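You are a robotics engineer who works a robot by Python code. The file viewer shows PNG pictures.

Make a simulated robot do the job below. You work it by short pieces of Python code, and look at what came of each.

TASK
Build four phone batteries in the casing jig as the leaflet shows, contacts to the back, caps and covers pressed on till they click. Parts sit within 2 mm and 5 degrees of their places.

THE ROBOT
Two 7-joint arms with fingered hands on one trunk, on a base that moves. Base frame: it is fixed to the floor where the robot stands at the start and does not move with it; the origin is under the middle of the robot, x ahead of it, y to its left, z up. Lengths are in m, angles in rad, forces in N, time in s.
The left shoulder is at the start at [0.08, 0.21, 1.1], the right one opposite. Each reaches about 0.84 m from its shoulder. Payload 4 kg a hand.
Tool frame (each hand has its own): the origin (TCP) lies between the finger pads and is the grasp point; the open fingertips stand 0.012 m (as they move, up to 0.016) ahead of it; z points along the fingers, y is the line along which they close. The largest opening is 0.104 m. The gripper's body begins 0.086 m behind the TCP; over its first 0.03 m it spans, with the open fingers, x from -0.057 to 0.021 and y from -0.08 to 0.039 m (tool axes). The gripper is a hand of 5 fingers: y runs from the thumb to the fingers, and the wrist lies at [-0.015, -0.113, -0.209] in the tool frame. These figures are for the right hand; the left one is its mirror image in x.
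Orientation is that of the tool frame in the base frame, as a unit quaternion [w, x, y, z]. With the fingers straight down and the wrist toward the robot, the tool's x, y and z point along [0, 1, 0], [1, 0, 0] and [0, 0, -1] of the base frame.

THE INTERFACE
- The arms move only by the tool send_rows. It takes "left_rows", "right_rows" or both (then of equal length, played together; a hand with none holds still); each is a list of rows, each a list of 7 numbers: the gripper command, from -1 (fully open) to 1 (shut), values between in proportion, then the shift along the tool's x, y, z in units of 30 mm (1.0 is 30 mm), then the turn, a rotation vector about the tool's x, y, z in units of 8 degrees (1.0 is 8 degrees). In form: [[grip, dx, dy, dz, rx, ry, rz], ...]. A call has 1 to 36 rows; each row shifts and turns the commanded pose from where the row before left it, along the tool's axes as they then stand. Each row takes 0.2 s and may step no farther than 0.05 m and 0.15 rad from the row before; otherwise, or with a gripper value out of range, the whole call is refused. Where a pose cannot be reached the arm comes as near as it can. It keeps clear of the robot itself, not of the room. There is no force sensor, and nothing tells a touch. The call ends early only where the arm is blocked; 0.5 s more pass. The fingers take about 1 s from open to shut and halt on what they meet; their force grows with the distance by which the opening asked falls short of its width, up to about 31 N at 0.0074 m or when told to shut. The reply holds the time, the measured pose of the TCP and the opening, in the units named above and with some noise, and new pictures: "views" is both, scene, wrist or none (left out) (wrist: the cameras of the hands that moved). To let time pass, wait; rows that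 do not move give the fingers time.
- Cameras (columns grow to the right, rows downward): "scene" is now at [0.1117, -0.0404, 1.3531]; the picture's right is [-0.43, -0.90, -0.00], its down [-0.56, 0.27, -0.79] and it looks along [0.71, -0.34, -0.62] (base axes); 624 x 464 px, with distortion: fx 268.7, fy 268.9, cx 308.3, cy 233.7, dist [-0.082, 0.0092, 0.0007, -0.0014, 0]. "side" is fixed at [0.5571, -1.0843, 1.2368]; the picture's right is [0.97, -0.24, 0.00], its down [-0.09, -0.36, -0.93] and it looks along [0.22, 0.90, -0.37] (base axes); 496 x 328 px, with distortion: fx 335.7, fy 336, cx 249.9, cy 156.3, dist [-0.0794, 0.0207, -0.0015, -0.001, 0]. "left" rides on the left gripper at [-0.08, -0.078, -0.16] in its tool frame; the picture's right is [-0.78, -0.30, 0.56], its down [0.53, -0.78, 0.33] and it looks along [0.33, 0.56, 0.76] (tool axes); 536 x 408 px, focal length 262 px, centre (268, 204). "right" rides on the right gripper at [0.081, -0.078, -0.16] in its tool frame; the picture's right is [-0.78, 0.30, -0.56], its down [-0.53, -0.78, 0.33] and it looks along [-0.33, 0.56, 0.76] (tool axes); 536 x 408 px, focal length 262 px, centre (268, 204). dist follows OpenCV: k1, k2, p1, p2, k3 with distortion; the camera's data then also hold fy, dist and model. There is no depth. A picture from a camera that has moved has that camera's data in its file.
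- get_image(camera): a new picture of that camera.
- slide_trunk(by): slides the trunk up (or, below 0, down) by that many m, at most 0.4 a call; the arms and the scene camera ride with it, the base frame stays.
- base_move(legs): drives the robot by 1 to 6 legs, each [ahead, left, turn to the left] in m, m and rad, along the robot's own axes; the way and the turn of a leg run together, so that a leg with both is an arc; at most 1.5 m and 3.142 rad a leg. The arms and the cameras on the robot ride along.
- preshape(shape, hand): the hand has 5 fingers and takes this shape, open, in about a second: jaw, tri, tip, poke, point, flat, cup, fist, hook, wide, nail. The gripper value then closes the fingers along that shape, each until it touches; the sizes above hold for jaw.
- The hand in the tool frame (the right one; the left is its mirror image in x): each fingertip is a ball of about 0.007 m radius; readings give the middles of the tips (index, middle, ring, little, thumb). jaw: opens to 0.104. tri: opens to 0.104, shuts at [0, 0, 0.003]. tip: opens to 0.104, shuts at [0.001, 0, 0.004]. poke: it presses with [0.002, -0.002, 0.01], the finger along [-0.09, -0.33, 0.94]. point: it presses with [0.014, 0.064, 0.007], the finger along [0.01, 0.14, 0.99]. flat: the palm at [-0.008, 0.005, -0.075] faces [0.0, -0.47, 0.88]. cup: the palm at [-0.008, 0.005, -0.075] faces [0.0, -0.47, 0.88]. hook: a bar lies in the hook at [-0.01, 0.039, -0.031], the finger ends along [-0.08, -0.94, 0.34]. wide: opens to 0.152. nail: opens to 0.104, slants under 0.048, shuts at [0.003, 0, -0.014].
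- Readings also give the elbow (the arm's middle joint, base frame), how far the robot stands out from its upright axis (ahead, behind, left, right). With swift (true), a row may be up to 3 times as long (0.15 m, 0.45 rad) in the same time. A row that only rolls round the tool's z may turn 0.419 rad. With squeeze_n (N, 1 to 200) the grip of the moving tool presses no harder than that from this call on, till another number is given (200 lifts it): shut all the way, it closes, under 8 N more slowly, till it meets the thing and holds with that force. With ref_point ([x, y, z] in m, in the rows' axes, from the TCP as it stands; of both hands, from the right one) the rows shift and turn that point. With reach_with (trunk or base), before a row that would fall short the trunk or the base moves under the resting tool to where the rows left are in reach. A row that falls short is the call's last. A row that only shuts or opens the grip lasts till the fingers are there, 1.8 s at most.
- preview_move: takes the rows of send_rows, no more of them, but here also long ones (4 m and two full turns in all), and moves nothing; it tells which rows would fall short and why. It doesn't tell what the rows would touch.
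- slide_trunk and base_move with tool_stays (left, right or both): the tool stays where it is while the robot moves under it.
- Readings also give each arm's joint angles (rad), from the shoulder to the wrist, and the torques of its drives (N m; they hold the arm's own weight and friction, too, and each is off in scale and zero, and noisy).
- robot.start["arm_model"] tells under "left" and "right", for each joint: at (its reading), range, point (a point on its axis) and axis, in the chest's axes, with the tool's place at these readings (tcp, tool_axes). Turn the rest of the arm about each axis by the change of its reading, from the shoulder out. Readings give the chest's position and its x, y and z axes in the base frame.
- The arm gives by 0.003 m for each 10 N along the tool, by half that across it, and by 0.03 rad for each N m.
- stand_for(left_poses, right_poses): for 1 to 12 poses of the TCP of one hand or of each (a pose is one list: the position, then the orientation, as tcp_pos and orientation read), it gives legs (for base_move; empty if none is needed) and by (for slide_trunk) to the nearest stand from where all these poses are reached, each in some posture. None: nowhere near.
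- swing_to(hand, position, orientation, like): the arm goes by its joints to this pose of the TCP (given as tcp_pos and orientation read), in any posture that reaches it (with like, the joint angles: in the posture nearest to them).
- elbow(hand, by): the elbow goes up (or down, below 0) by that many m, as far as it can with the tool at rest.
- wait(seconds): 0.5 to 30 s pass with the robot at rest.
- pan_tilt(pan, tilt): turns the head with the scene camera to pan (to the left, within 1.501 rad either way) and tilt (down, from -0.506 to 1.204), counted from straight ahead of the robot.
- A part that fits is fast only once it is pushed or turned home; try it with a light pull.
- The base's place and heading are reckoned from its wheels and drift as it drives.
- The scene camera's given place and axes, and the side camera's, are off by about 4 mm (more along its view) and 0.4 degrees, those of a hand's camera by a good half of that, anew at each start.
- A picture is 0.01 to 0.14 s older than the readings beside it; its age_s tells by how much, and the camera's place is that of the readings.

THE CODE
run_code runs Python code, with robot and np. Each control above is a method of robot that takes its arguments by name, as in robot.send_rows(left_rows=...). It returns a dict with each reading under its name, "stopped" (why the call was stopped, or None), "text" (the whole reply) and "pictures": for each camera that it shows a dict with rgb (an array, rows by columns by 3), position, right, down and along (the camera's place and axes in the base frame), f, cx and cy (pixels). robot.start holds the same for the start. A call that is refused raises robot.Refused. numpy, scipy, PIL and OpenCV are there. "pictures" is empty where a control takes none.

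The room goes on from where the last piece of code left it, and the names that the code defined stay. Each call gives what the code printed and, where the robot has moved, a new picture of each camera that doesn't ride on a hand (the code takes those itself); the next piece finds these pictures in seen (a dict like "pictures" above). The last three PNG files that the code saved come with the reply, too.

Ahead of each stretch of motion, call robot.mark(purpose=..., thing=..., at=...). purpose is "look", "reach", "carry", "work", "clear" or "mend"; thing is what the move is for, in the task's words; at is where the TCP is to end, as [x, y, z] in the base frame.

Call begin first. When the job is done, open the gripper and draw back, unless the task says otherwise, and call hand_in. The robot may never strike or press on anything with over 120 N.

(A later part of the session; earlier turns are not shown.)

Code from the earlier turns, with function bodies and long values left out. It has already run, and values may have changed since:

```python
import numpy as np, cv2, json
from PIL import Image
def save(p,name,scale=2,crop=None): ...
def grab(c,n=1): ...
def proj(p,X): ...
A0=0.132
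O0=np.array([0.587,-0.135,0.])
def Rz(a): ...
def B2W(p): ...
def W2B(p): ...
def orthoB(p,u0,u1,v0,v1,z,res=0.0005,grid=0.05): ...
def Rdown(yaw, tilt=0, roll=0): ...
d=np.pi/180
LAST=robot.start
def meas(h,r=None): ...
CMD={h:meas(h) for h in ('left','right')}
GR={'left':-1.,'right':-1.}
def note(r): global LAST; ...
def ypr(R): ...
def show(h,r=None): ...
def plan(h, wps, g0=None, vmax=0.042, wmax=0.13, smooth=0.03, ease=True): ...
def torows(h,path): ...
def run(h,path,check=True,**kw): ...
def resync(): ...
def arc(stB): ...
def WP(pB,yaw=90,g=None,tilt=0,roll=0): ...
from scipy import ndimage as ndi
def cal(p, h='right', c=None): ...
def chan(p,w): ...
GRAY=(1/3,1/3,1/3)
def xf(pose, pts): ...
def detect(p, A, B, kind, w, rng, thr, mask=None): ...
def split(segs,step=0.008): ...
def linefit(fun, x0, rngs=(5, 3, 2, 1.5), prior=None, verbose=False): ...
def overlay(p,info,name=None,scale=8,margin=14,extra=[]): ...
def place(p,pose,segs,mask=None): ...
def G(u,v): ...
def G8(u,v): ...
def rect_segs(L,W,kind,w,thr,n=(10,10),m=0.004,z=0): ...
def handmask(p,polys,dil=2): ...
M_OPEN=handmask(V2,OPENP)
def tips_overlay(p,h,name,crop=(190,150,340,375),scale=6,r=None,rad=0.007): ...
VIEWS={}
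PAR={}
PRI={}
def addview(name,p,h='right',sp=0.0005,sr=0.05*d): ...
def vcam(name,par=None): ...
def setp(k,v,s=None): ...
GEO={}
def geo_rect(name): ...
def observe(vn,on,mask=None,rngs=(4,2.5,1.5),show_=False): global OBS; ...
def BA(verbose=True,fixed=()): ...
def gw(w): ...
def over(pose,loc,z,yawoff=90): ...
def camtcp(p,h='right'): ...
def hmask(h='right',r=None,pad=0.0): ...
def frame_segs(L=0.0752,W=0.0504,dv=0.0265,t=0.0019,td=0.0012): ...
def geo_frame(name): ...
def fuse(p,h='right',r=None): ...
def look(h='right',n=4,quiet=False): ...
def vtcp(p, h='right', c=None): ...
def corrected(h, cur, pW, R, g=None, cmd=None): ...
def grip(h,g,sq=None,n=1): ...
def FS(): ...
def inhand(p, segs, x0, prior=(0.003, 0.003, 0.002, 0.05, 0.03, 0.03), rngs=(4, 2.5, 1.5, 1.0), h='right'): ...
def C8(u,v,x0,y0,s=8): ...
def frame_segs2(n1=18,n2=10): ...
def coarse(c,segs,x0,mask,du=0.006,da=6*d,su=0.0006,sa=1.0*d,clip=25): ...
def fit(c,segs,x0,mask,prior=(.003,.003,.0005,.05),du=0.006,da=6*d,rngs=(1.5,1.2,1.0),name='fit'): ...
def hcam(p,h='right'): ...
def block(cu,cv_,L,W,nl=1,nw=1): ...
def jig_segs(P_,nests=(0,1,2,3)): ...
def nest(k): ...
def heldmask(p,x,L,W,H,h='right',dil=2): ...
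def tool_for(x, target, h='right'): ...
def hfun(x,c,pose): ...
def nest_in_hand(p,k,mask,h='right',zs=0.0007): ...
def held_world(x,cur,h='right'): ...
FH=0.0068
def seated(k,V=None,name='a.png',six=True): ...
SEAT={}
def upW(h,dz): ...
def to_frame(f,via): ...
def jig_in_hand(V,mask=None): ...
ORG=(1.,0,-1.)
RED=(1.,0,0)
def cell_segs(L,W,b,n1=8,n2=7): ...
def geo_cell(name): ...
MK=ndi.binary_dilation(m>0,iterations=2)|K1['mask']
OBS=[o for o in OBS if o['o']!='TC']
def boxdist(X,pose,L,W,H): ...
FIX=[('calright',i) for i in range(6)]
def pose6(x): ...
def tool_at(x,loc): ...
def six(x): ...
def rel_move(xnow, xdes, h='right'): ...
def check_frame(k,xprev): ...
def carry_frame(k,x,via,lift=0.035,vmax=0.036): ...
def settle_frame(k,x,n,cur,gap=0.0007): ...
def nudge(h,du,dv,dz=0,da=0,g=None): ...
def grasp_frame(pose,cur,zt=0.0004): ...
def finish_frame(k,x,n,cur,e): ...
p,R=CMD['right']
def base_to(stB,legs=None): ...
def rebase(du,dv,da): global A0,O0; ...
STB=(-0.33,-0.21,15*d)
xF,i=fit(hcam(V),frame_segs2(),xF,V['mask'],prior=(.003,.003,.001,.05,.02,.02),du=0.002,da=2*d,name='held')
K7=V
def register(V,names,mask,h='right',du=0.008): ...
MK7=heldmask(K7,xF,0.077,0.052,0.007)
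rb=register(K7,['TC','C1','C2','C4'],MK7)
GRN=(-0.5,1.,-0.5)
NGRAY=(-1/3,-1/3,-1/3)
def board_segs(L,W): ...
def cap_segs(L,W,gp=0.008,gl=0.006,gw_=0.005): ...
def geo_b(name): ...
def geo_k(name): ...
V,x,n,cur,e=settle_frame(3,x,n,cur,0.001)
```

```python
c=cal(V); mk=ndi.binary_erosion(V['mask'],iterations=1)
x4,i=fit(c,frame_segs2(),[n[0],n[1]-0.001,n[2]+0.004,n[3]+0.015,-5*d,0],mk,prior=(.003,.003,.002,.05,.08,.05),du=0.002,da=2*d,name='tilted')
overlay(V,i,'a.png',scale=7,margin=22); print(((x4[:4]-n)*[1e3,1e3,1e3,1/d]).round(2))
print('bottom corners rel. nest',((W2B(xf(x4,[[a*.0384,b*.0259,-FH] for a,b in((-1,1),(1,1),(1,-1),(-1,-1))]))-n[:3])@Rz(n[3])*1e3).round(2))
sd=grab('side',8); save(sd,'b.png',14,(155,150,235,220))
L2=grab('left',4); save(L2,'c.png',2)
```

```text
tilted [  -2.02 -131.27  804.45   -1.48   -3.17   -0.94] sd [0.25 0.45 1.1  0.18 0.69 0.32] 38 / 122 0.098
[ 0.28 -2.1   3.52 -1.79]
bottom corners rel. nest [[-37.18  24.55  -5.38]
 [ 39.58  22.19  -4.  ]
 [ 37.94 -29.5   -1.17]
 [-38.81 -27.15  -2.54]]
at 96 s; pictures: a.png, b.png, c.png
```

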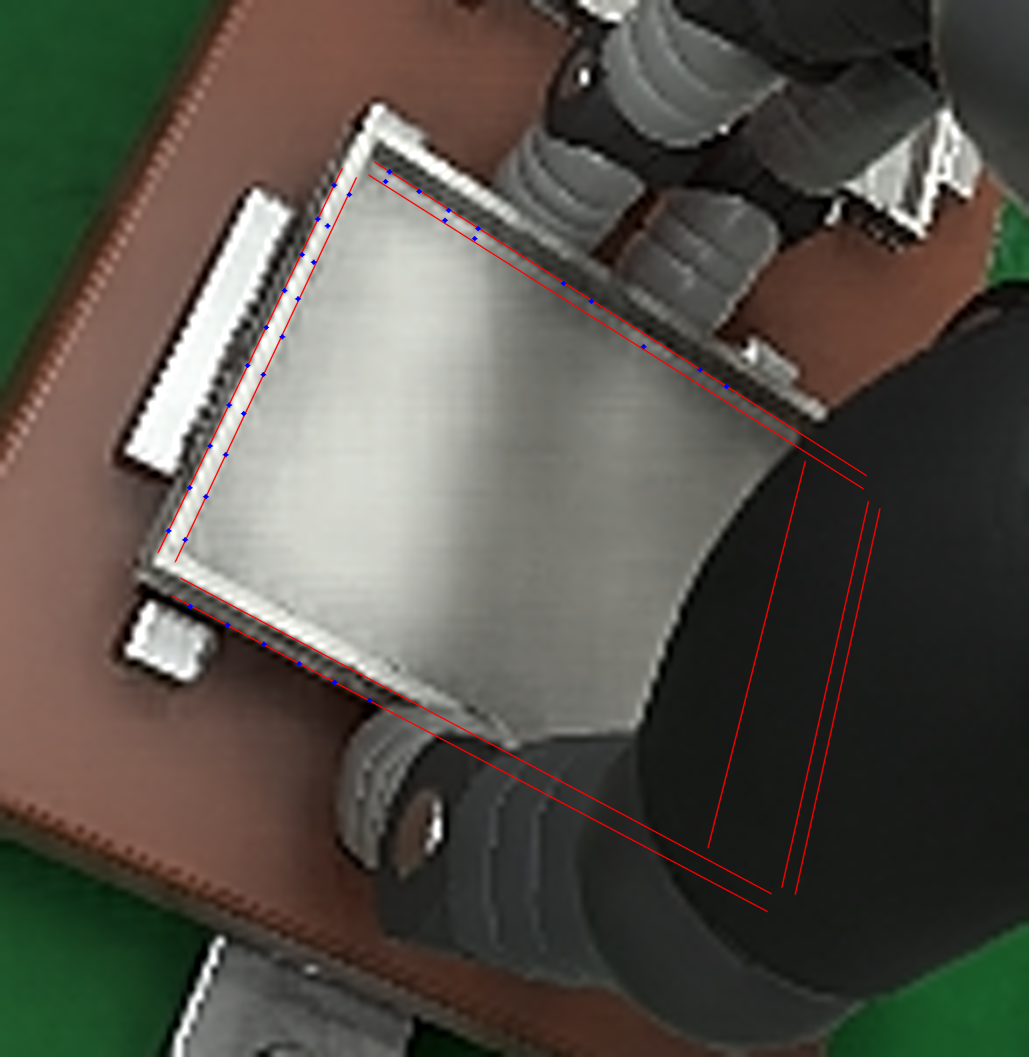

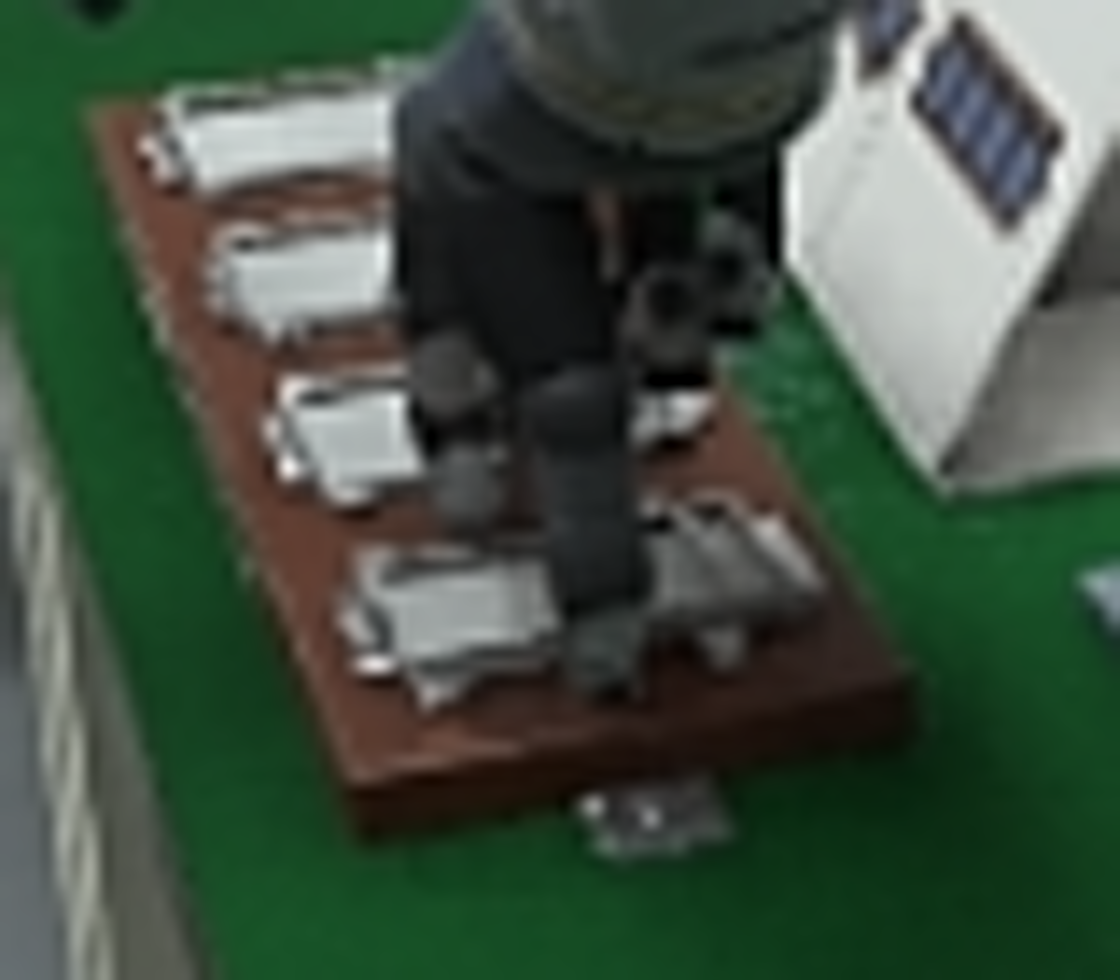

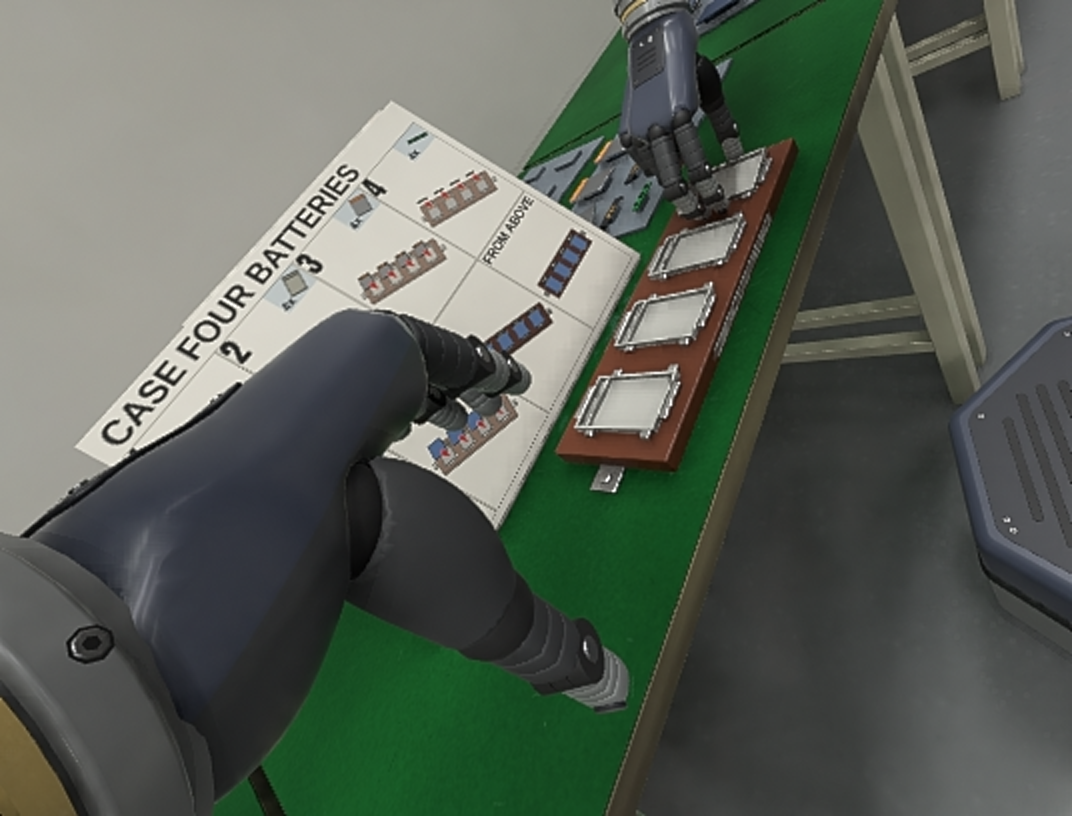

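```python
V=look(n=6); c=cal(V); mk=ndi.binary_erosion(V['mask'],iterations=1)
n,cur,info,c=nest_in_hand(V,3,V['mask'])
best=[]
for rx,ry,dz in ((-5,0,0.004),(-4,3,0.0035),(-3,4,0.004),(0,4,0.004)):
    x4,i=fit(c,frame_segs2(),[n[0],n[1]-0.001,n[2]+dz,n[3]+0.015,rx*d,ry*d],mk,prior=(.003,.003,.002,.05,.08,.08),du=0.002,da=2*d,name='tilted')
    best.append((-sum(o[1][2] for o in i['ob']),x4,i))
_,x4,i=min(best,key=lambda b:b[0]); print([round(b[0]) for b in best])
overlay(V,i,'a.png',scale=8,margin=22); print(((x4[:4]-n)*[1e3,1e3,1e3,1/d]).round(2))
print('bottom corners rel. nest',((W2B(xf(x4,[[a*.0384,b*.0259,-FH] for a,b in((-1,1),(1,1),(1,-1),(-1,-1))]))-n[:3])@Rz(n[3])*1e3).round(2))
```

```text
cam tcp [-0.0082 -0.1285  0.8086] [90.46  0.85  0.39] minus read [-1.02 -0.85 -0.9 ] minus cmd [ 0.71 -0.27  0.84] tips [[0.0094, 0.0365, 0.0037], [-0.0081, 0.0387, 0.0032]] [-0.0002, -0.0376, 0.003]
jig [ -3.46  -1.91 801.16   0.26] sd [0.08 0.13 0.17 0.03] 81 / 128 0.258
tilted [  -2.88 -129.85  804.23    1.55   -5.32    0.4 ] sd [0.22 0.42 1.02 0.16 0.58 0.3 ] 62 / 122 0.091
tilted [  -2.79 -129.67  803.81    1.62   -5.07    0.52] sd [0.22 0.42 1.01 0.16 0.58 0.3 ] 62 / 122 0.097
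tilted [  -2.99 -130.39  802.08    3.61    1.2     4.23] sd [0.19 0.49 1.22 0.29 0.87 0.65] 58 / 122 0.096
tilted [  -2.97 -130.34  801.95    3.64    1.3     4.31] sd [0.18 0.48 1.2  0.29 0.85 0.65] 58 / 122 0.097
[-5096, -5098, -4359, -4354]
[ 0.08 -0.18  2.65  1.36]
bottom corners rel. nest [[-38.99  24.12  -5.97]
 [ 37.78  25.9   -6.85]
 [ 39.03 -25.68  -2.29]
 [-37.74 -27.46  -1.4 ]]
at 96 s; pictures: a.png
```

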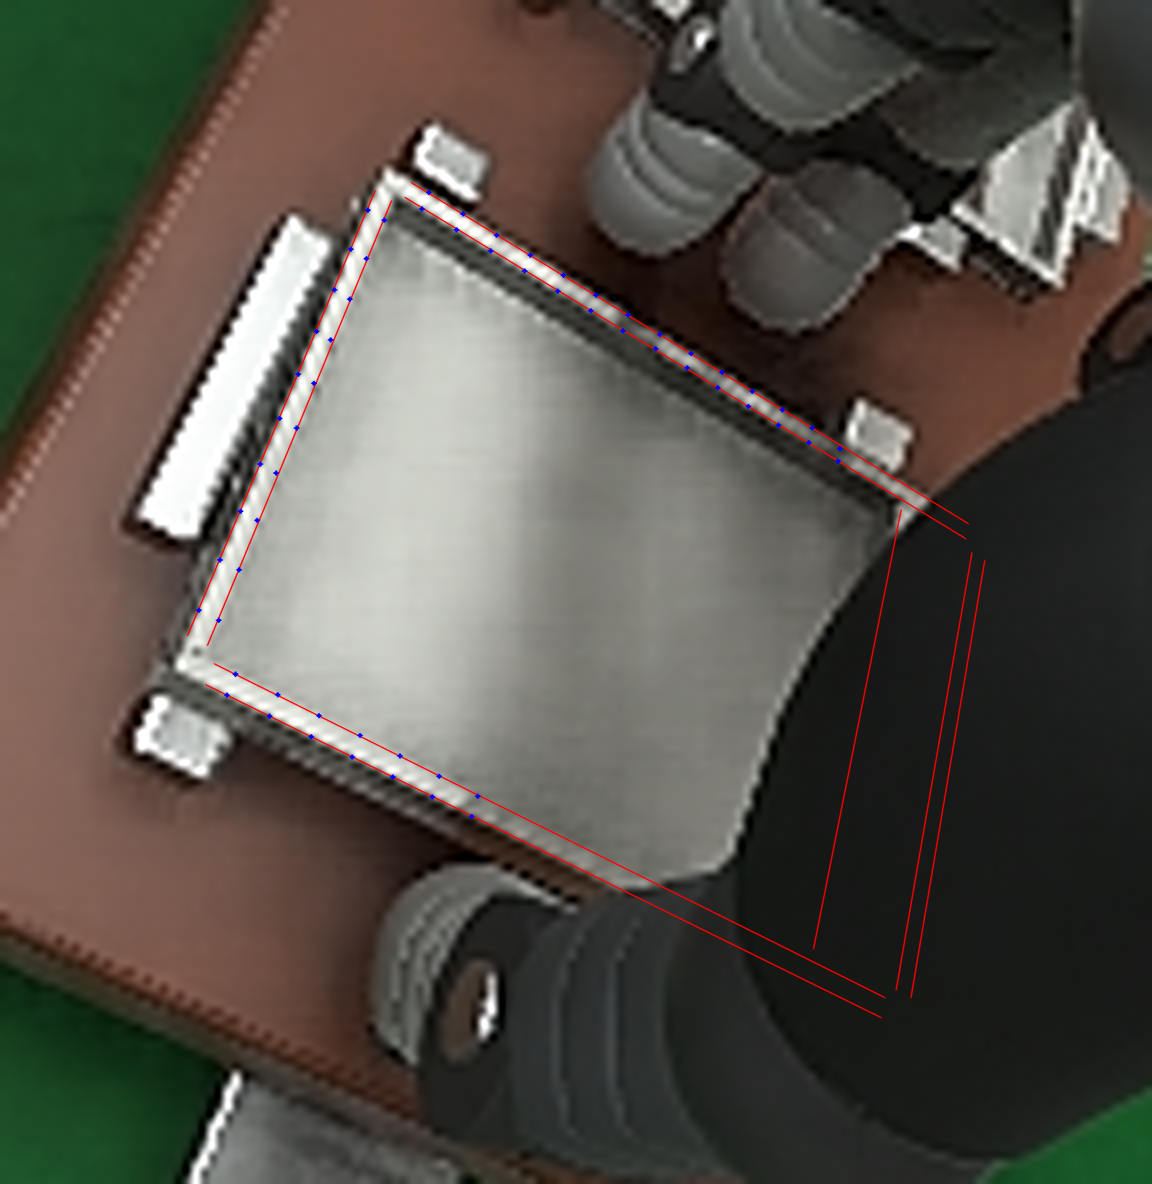

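```python
robot.mark(purpose='mend',thing='frame 4: nudge it off the locator',at=CMD['right'][0].tolist())
r=note(robot.send_rows(right_rows=[[gw(0.057),0,0,0,0,0,0],[gw(0.0537),0,0,0,0,0,0]],views='none')); GR['right']=gw(0.0537); show('right')
Va=look(); save(Va,'b.png',6,(170,170,330,340))
grip('right',gw(0.060))
V,x,n=seated(3); SEAT['F',3]=x[:4]-n
```

```text
right t 97.2 B [-0.0072 -0.1278  0.8092] ypr [90.57  0.96  0.51] w 0.054 err mm [1.7 0.5 1.4] rot [ 0.16  0.06 -0.19] q [0.621, 1.328, -2.149, 1.904, 0.96, -0.504, 0.255] chest z 1.1987
cam tcp [-0.0082 -0.1286  0.8083] [90.49  0.87  0.46] minus read [-1.07 -0.83 -0.93] minus cmd [ 0.65 -0.34  0.51] tips [[0.0084, 0.0341, 0.0039], [-0.0095, 0.0342, 0.0042]] [0.0005, -0.0356, 0.0027]
right t 97.8 B [-0.0072 -0.1284  0.809 ] ypr [90.45  0.84  0.51] w 0.06 err mm [ 1.6 -0.1  1.2] rot [ 0.15 -0.05 -0.3 ] q [0.621, 1.328, -2.15, 1.904, 0.96, -0.504, 0.255] chest z 1.1987
cam tcp [-0.0083 -0.1292  0.8081] [90.46  0.89  0.5 ] minus read [-1.07 -0.79 -0.91] minus cmd [ 0.57 -0.89  0.33] tips [[0.0092, 0.0367, 0.0039], [-0.0085, 0.0383, 0.0029]] [-0.0002, -0.0376, 0.0029]
frame [  -3.25 -129.32  802.8     0.28] sd [0.04 0.06 0.11 0.06] 60 / 122 0.11
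frame6 [  -3.14 -129.11  802.28    0.34    0.38    0.08] sd [0.19 0.39 0.94 0.18 0.67 0.35] 60 / 122 0.108
jig [ -3.49  -1.95 801.32   0.3 ] sd [0.09 0.2  0.25 0.04] 71 / 128 0.291
frame - nest [-0.3   0.43  0.96  0.05]
at 98 s; pictures: scene, side, b.png, a.png
```

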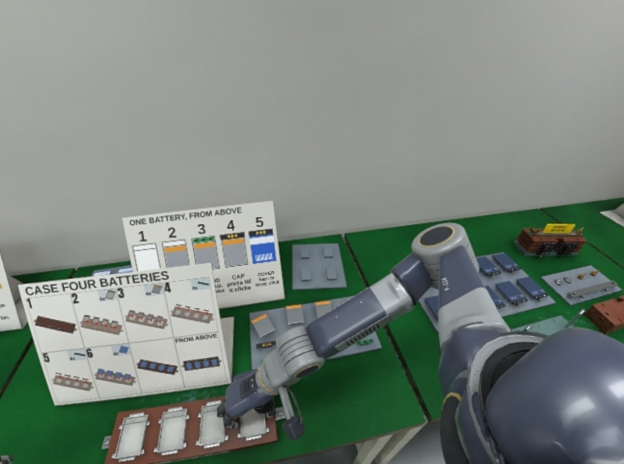

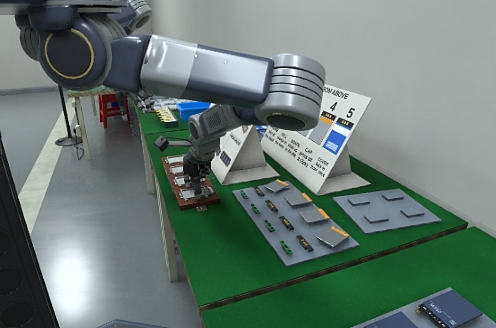

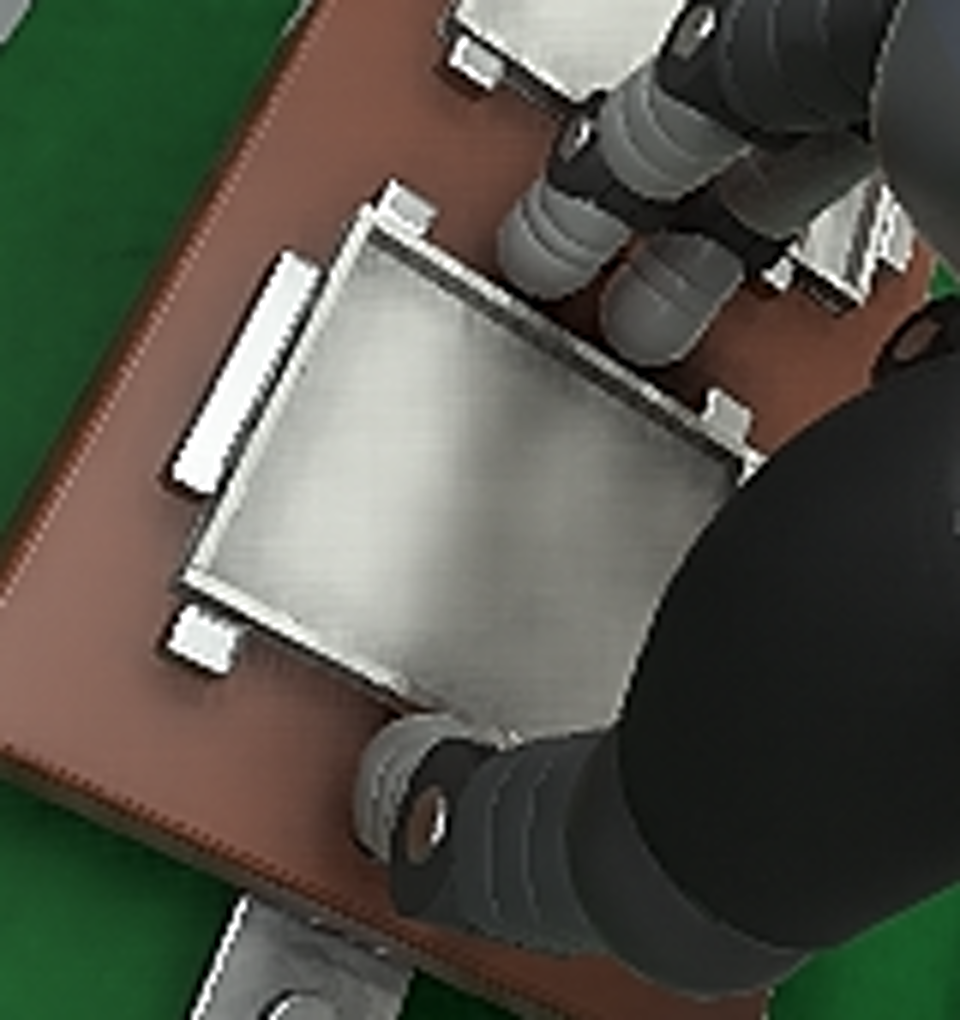

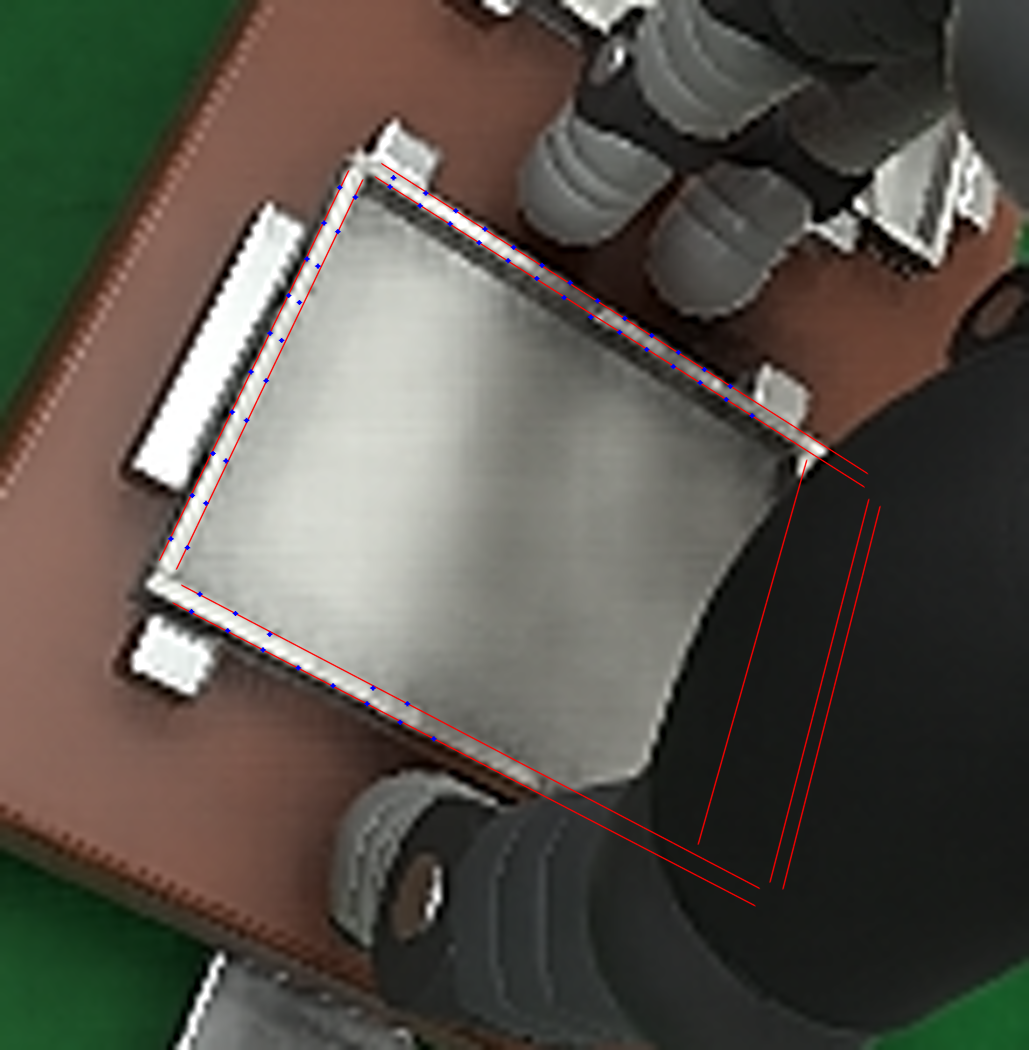

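```python
def CS(n1=12,n2=10): return cell_segs(PAR['CL'],PAR['CW'],PAR['Cb'],n1,n2)
CZ=-0.0007; CRX=-1.2*d
def to_cell(f,via,lift=0.028):
    pose=np.array(GEO[f](PAR)[0]); pW,R=tool_for([0,-0.001,-0.024,0,CRX,0],pose); pW=B2W(np.r_[pose[:2]+(Rz(pose[3])@[0,0.001,0])[:2],pose[2]+0.022])
    robot.mark(purpose='reach',thing='cell '+f[1],at=(pW-[0,0,0.021]).tolist())
    run('right',plan('right',[upW('right',lift)]+via+[(pW+[0,0,0.018],R,gw(0.058)),(pW,R)],smooth=0.02))
    V=look(); c=cal(V); x,info=fit(c,CS(),pose,V['mask'],prior=(.003,.003,.001,.05),du=0.005,da=4*d,name=f); overlay(V,info,'a.png',scale=6,margin=30)
    return V,x,vtcp(c)
V,pose,cur=to_cell('C1',[WP([0.08,-0.175,0.842],98)])
print(GEO['C1'](PAR)[0],PAR['CL'],PAR['CW'],PAR['Cb'])
```

```text
right t 100.0 B [ 0.2214 -0.1653  0.8187] ypr [111.16  -0.04  -1.53] w 0.0586 err mm [-0.6 -0.  -1.4] rot [0.32 0.08 0.  ] q [0.497, 1.267, -1.728, 0.915, 2.124, -1.108, -1.491] chest z 1.201
cam tcp [ 0.2225 -0.1653  0.8184] [111.1   -0.12  -1.42] minus read [ 1.08 -0.01 -0.26] minus cmd [ 0.46 -0.03 -1.66] tips [[0.0089, 0.0362, 0.0045], [-0.0094, 0.0359, 0.0032]] [0.0, -0.0365, 0.003]
C1 [ 221.85 -165.5   797.19   21.17] sd [0.05 0.13 0.23 0.13] 38 / 53 0.161
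[np.float64(0.22236265187404017), np.float64(-0.1662220777471207), np.float64(0.7981041331617584), np.float64(0.3692288254602212)] 0.059661620559757544 0.045908906502740196 0.010037514068899137
at 100 s; pictures: scene, side, a.png
```

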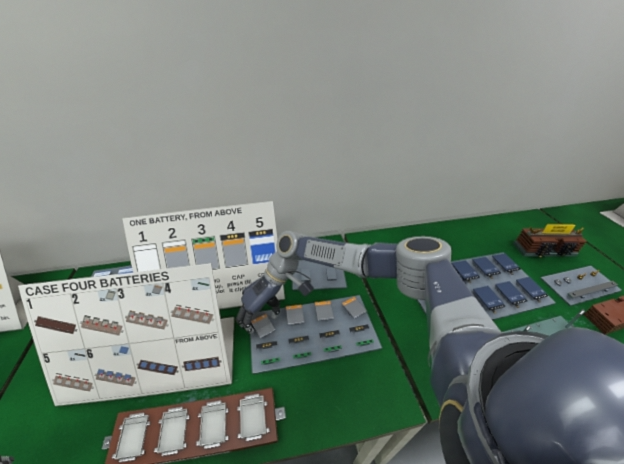

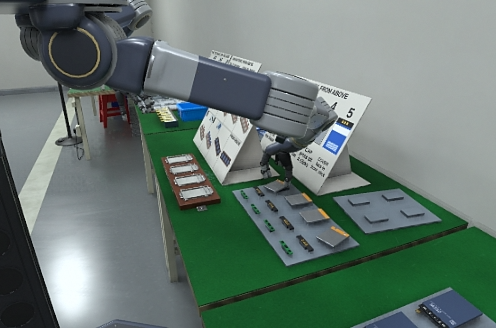

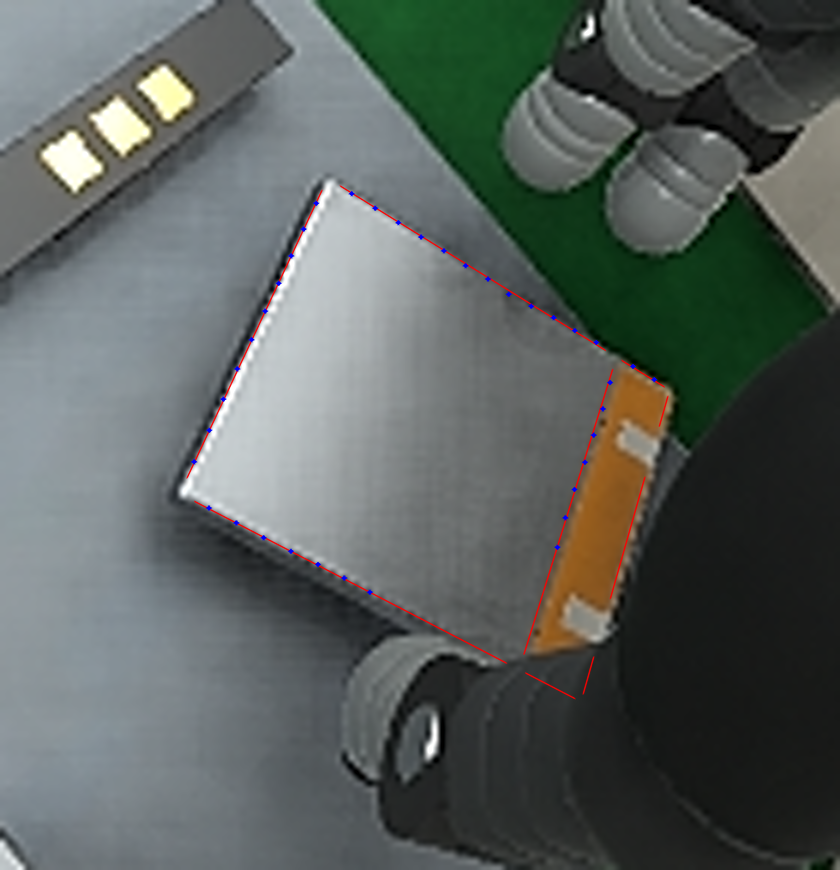

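```python
def cell_segs(L,W,b,n1=8,n2=7):
    l,w=L/2,W/2; m=0.002; e=l-b
    return split([([-l+m,-w,0],[e-m,-w,0],'+',GRAY,5,n1),([e-m,w,0],[-l+m,w,0],'+',GRAY,5,n1),([-l,w-m,0],[-l,-w+m,0],'+',GRAY,5,n2),
      ([e+.001,-w,0],[l-.001,-w,0],'+',RED,10,2),([l-.001,w,0],[e+.001,w,0],'+',RED,10,2),([e,w-m,0],[e,-w+m,0],'+',ORG,10,n2),
      ([l,-0.009,0],[l,0.009,0],'+',ORG,10,3),([l,-w+.001,0],[l,-0.017,0],'+',ORG,10,1),([l,0.017,0],[l,w-.001,0],'+',ORG,10,1)])
YEL=(0.5,0.5,0.)
def pad_segs(gp,gl,gw_):
    S=[]
    for k in (-1,0,1): S+=[(s[0],s[1],'+',YEL,12,1) for s in block(0,k*gp,gl,gw_)]
    return split(S)
for k,v in dict(Gp=0.0081,Gl=0.0064,Gw=0.0053).items(): setp(k,v)
def geo_k(name): return lambda P_:([P_[name,'u'],P_[name,'v'],P_['Kz'],P_[name,'a']],pad_segs(P_['Gp'],P_['Gl'],P_['Gw']))
for j,(bu,bv,kv) in enumerate(((0.1192,-0.1765,-0.1717),(0.1192,-0.2575,-0.2567),(0.1215,-0.339,-0.3418),(0.1205,-0.4275,-0.427))):
    for n_,v_,g_ in (('B%d'%(j+1),(bu,bv,0),geo_b),('K%d'%(j+1),(0.1648+0.0003*j,kv,0),geo_k)):
        for k,v in zip('uva',v_): setp((n_,k),v)
        GEO[n_]=g_(n_)
setp('Kz',0.795)
OBS=[o for o in OBS if not(o['o'] in ('C1','C2','C3','C4'))]
for k in 'uva': PRI['C3',k]=(PAR['C3',k],0.01)
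addview('c1',V); VC1=V; MC1=V['mask']
import io,contextlib
def quiet(f,*a,**k):
    with contextlib.redirect_stdout(io.StringIO()): return f(*a,**k)
def vis(vn,on,mask):
    pose,S=GEO[on](PAR); uv=proj(vcam(vn),xf(pose,[s[0] for s in S])); ok=(uv[:,0]>3)&(uv[:,0]<532)&(uv[:,1]>3)&(uv[:,1]<404)
    return ok.sum()>=6 and (~mask[uv[ok,1].astype(int),uv[ok,0].astype(int)]).sum()>=6
for vn,mk,names in (('k1',MK,'C1 C2 C4 B1 B2 B3 K1 K2 K3'),('k7',MK7,'C1 C2 C4 B1 B2 B3 B4 K1 K2 K3 K4'),('c1',MC1,'C1 C2 B1 B2 K1 K2 TC'),('v2',M_OPEN,'C1 C2')):
    for on in names.split():
        if vis(vn,on,mk): observe(vn,on,mk,rngs=(2.5,1.5,1.2))
SD=BA(False,FIX)
print({k:(round(float(PAR[k])*1e3,2),round(float(SD[k])*1e3,2)) for k in ('Fz','Tz','Cz','Bz','Kz','Jz','CL','CW','Cb','BL','BW','Gp','Gl','Gw')},[round(PAR['c1',i]*1e3,2) for i in range(3)])
for n_ in 'C1 C2 C4 B1 B2 B3 B4 K1 K2 K3 K4'.split(): print(n_,(np.array(GEO[n_](PAR)[0])*[1e3,1e3,1e3,1/d]).round(2))
save(V,'b.png',5,(0,60,300,408))
```

```text
k1 C1 39 39 0.101 [ 0.16 -2.22  2.21 -0.08]
k1 C2 39 39 0.075 [ 0.12 -0.61  0.83 -0.06]
k1 C4 39 39 0.211 [ 0.06 -0.02 -0.69 -0.06]
k1 B1 17 18 0.129 [  7.31 -18.    18.32   0.63]
k1 B2 18 18 0.336 [ 1.29 -3.09  4.36  0.3 ]
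k1 B3 18 18 0.318 [ 1.03 -1.14  3.92  0.42]
k1 K1 12 12 0.23 [-0.7   1.53 -1.39 -0.01]
k1 K2 12 12 0.189 [-0.98  2.42 -3.13  0.11]
k1 K3 12 12 0.132 [-1.01  1.33 -3.22  0.22]
k7 C1 38 39 0.136 [-0.96 -3.14  2.85 -0.01]
k7 C2 39 39 0.166 [-0.46 -0.94  1.37  0.12]
k7 C4 29 39 0.112 [-0.17  0.1   0.47  0.06]
k7 B1 18 18 0.13 [ 0.37 -7.76  6.71  0.25]
k7 B2 18 18 0.084 [ 0.36 -2.62  3.31  0.24]
k7 B3 18 18 0.142 [ 0.41 -1.33  4.28  0.21]
k7 B4 16 18 0.052 [0.41 0.38 2.09 0.22]
k7 K1 12 12 0.24 [-0.01  0.65 -0.58  0.14]
k7 K2 12 12 0.185 [ 0.4   1.85 -2.67  0.05]
k7 K3 12 12 0.358 [ 1.02  2.39 -7.4   0.19]
k7 K4 12 12 0.384 [ 0.92 -0.45 -6.01  0.03]
c1 C1 26 39 0.161 [-0.51  0.7  -0.84  0.05]
c1 C2 18 39 0.266 [-1.02 -0.52  3.16  0.51]
c1 B1 18 18 0.217 [-0.08 -2.75  3.46  0.35]
c1 B2 8 18 0.138 [ 0.96 -1.76  5.4   0.46]
c1 K1 12 12 0.265 [-0.97  1.75 -3.45  0.16]
c1 K2 12 12 0.3 [-0.82  0.15 -4.62  0.23]
c1 TC 12 40 0.033 [-0.34 -0.02  0.03  0.04]
v2 C1 27 39 0.149 [ 0.31 -0.6   0.44  0.1 ]
v2 C2 27 39 0.112 [-0.05 -0.07  0.13 -0.1 ]
{'Fz': (800.18, 0.4), 'Tz': (785.64, 0.37), 'Cz': (798.32, 0.36), 'Bz': (796.84, 0.39), 'Kz': (795.52, 0.38), 'Jz': (801.09, 0.89), 'CL': (59.63, 0.11), 'CW': (45.89, 0.08), 'Cb': (9.52, 0.07), 'BL': (8.22, 0.04), 'BW': (47.34, 0.16), 'Gp': (7.99, 0.04), 'Gl': (5.88, 0.06), 'Gw': (5.02, 0.07)} [np.float64(0.29), np.float64(-0.2), np.float64(0.01)]
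C1 [ 222.1  -166.38  798.32   21.13]
C2 [ 241.81 -258.89  798.32   -1.94]
C4 [ 232.87 -433.84  798.32   19.17]
B1 [ 118.87 -178.6   796.84    0.34]
B2 [ 119.16 -258.95  796.84    0.31]
B3 [ 121.47 -339.5   796.84    0.3 ]
B4 [ 120.65 -427.31  796.84    0.15]
K1 [ 164.36 -172.24  795.52    0.3 ]
K2 [ 164.75 -257.06  795.52    0.21]
K3 [ 165.11 -341.9   795.52    0.39]
K4 [ 165.5  -426.96  795.52    0.25]
at 100 s; pictures: b.png
```

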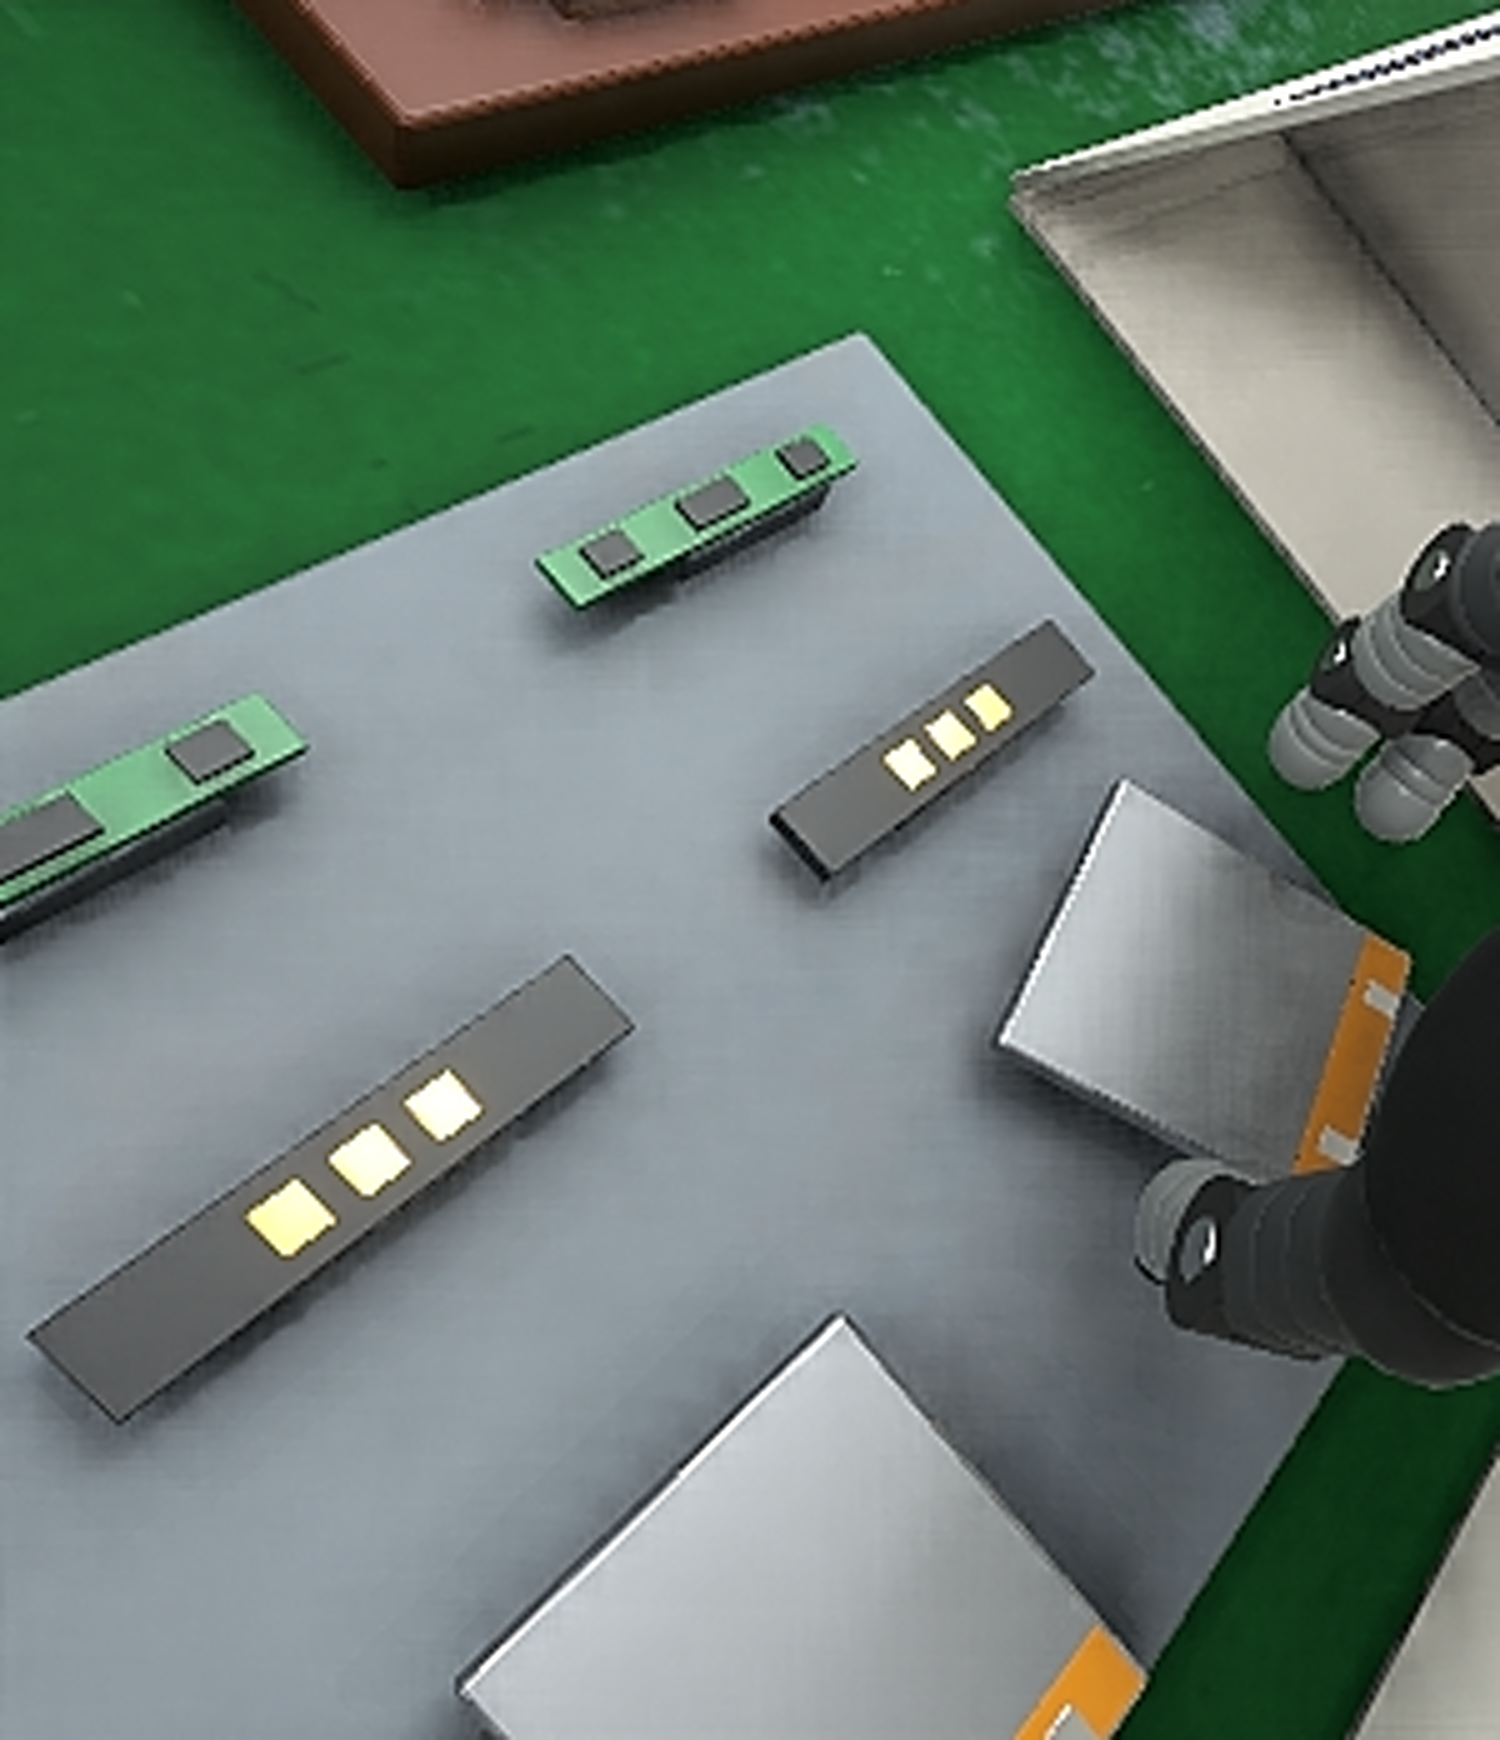

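```python
PRESENT=set('TC TF C1 C2 C4 K1 K2 K3 K4'.split())
def regview(V,names,mask=None,h='right',sp=0.001,du=0.003,sr=0.1*d,verbose=True):
    # the camera moved so that the known things fit the picture
    c=cal(V,h); segs=[]; mask=V['mask'] if mask is None else mask
    for on in names:
        pose,S=GEO[on](PAR); A=W2B(xf(pose,[s[0] for s in S])); B=W2B(xf(pose,[s[1] for s in S]))
        segs+=[(A[i],B[i])+tuple(s[2:]) for i,s in enumerate(S)]
    cen=W2B(vtcp(c,h)[0]); segs=[(s[0]-cen,s[1]-cen)+tuple(s[2:]) for s in segs]
    x0=np.r_[cen,0,0,0]; x1=coarse(c,segs,x0,mask,du,0.) if du else x0
    x,info=linefit(lambda x:place(c,x,segs,mask),x1,rngs=(2,1.3,1.1),prior=np.array([sp*2,sp*2,sp,3*sr,sr,sr])*0.7)
    M=Rz(A0)@pose6(x).T@Rz(-A0); q=dict(c); q['position']=B2W(cen)+M@(c['position']-B2W(x[:3]))
    for k in ('right','down','along'): q[k]=M@c[k]
    if verbose: print('regview',((x-x0)*[1e3,1e3,1e3,1/d,1/d,1/d]).round(2),'sd',(info['sd'][:3]*1e3).round(2),info['n'],info['rms'])
    return q
def to_hand(pose,cur,h='right'):
    # a bench pose in hand axes
    Hm=Rz(-A0)@cur[1]@Rdown((90 if h=='right' else -90)*d).T; M=Hm.T@pose6(six(pose)); t=Hm.T@(np.array(pose[:3])-W2B(cur[0]))
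    n_=M[:,2]; ax=np.cross([0,0,1.],n_); s=np.linalg.norm(ax); rv=ax/s*np.arcsin(s) if s>1e-9 else np.zeros(3)
    Y=cv2.Rodrigues(rv)[0].T@M; return np.r_[t,np.arctan2(Y[1,0],Y[0,0]),rv[:2]]
SC6=np.array([1e3,1e3,1e3,1/d,1/d,1/d])
def see_cell(f,V,pose):
    c=regview(V,sorted(PRESENT-{f})); x,info=fit(c,CS(),np.r_[pose[:2],PAR['Cz'],pose[3]],ndi.binary_erosion(V['mask'],iterations=1),prior=(.003,.003,.00005,.05),du=0.002,da=1*d,name=f)
    xh=to_hand(x,vtcp(c)); print('in hand',(xh*SC6).round(2)); return x,xh,info
def grasp_cell(f,V,pose):
    x,xh,info=see_cell(f,V,pose); des=[0,-0.001,CZ,0,CRX,0]
    pW,R=rel_move(xh,des); run('right',plan('right',[(pW,R,gw(0.055))],vmax=0.012))
    for it in range(3):
        V=look(); x,xh,info=see_cell(f,V,x)
        if abs(xh[2]-CZ)<0.0007: break
        nudge('right',0,0,xh[2]-CZ)
    return V,x,xh
V,x,xh=grasp_cell('C1',V,pose)
save(V,'b.png',7,(180,180,320,330))
```

```text
regview [-0.3   0.26  0.03  0.04 -0.11 -0.09] sd [0.03 0.03 0.06] 55 0.108
C1 [ 222.03 -166.28  798.31   21.  ] sd [0.05 0.07 0.07 0.16] 39 / 53 0.214
in hand [ -0.45  -1.15 -20.2   -0.09  -1.59   0.04]
right t 101.1 B [ 0.2227 -0.1655  0.8004] ypr [111.13   0.33  -1.03] w 0.0546 err mm [ 1.2 -0.3 -0.2] rot [0.11 0.34 0.07] q [0.469, 1.25, -1.758, 0.866, 2.149, -1.091, -1.524] chest z 1.1985
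cam tcp [ 0.2231 -0.1654  0.8006] [111.06   0.13  -0.93] minus read [0.4  0.04 0.2 ] minus cmd [ 1.58 -0.24 -0.  ] tips [[0.0086, 0.0356, 0.0043], [-0.0095, 0.0348, 0.005]] [0.0003, -0.0351, 0.0031]
regview [-0.08 -0.35  0.72 -0.02  0.   -0.08] sd [0.04 0.04 0.1 ] 51 0.153
C1 [ 221.98 -166.2   798.3    21.05] sd [0.02 0.03 0.03 0.07] 32 / 53 0.1
in hand [-1.28 -0.69 -1.47 -0.05 -1.   -0.29]
right t 101.3 B [ 0.2228 -0.1656  0.8003] ypr [111.02   0.33  -1.03] w 0.0548 err mm [ 1.3 -0.4  0.5] rot [ 0.11  0.34 -0.04] q [0.469, 1.25, -1.758, 0.866, 2.149, -1.091, -1.524] chest z 1.1985
cam tcp [ 0.2231 -0.1656  0.8005] [111.04   0.13  -0.92] minus read [0.35 0.01 0.19] minus cmd [ 1.62 -0.38  0.66] tips [[0.0086, 0.0356, 0.0043], [-0.0095, 0.0348, 0.005]] [0.0003, -0.0351, 0.0031]
regview [-0.11 -0.31  0.74 -0.02  0.   -0.1 ] sd [0.04 0.04 0.1 ] 51 0.149
C1 [ 222.   -166.21  798.31   21.12] sd [0.04 0.06 0.06 0.13] 32 / 53 0.174
in hand [-1.3  -0.51 -1.35  0.07 -1.   -0.3 ]
at 101 s; pictures: scene, side, b.png
```

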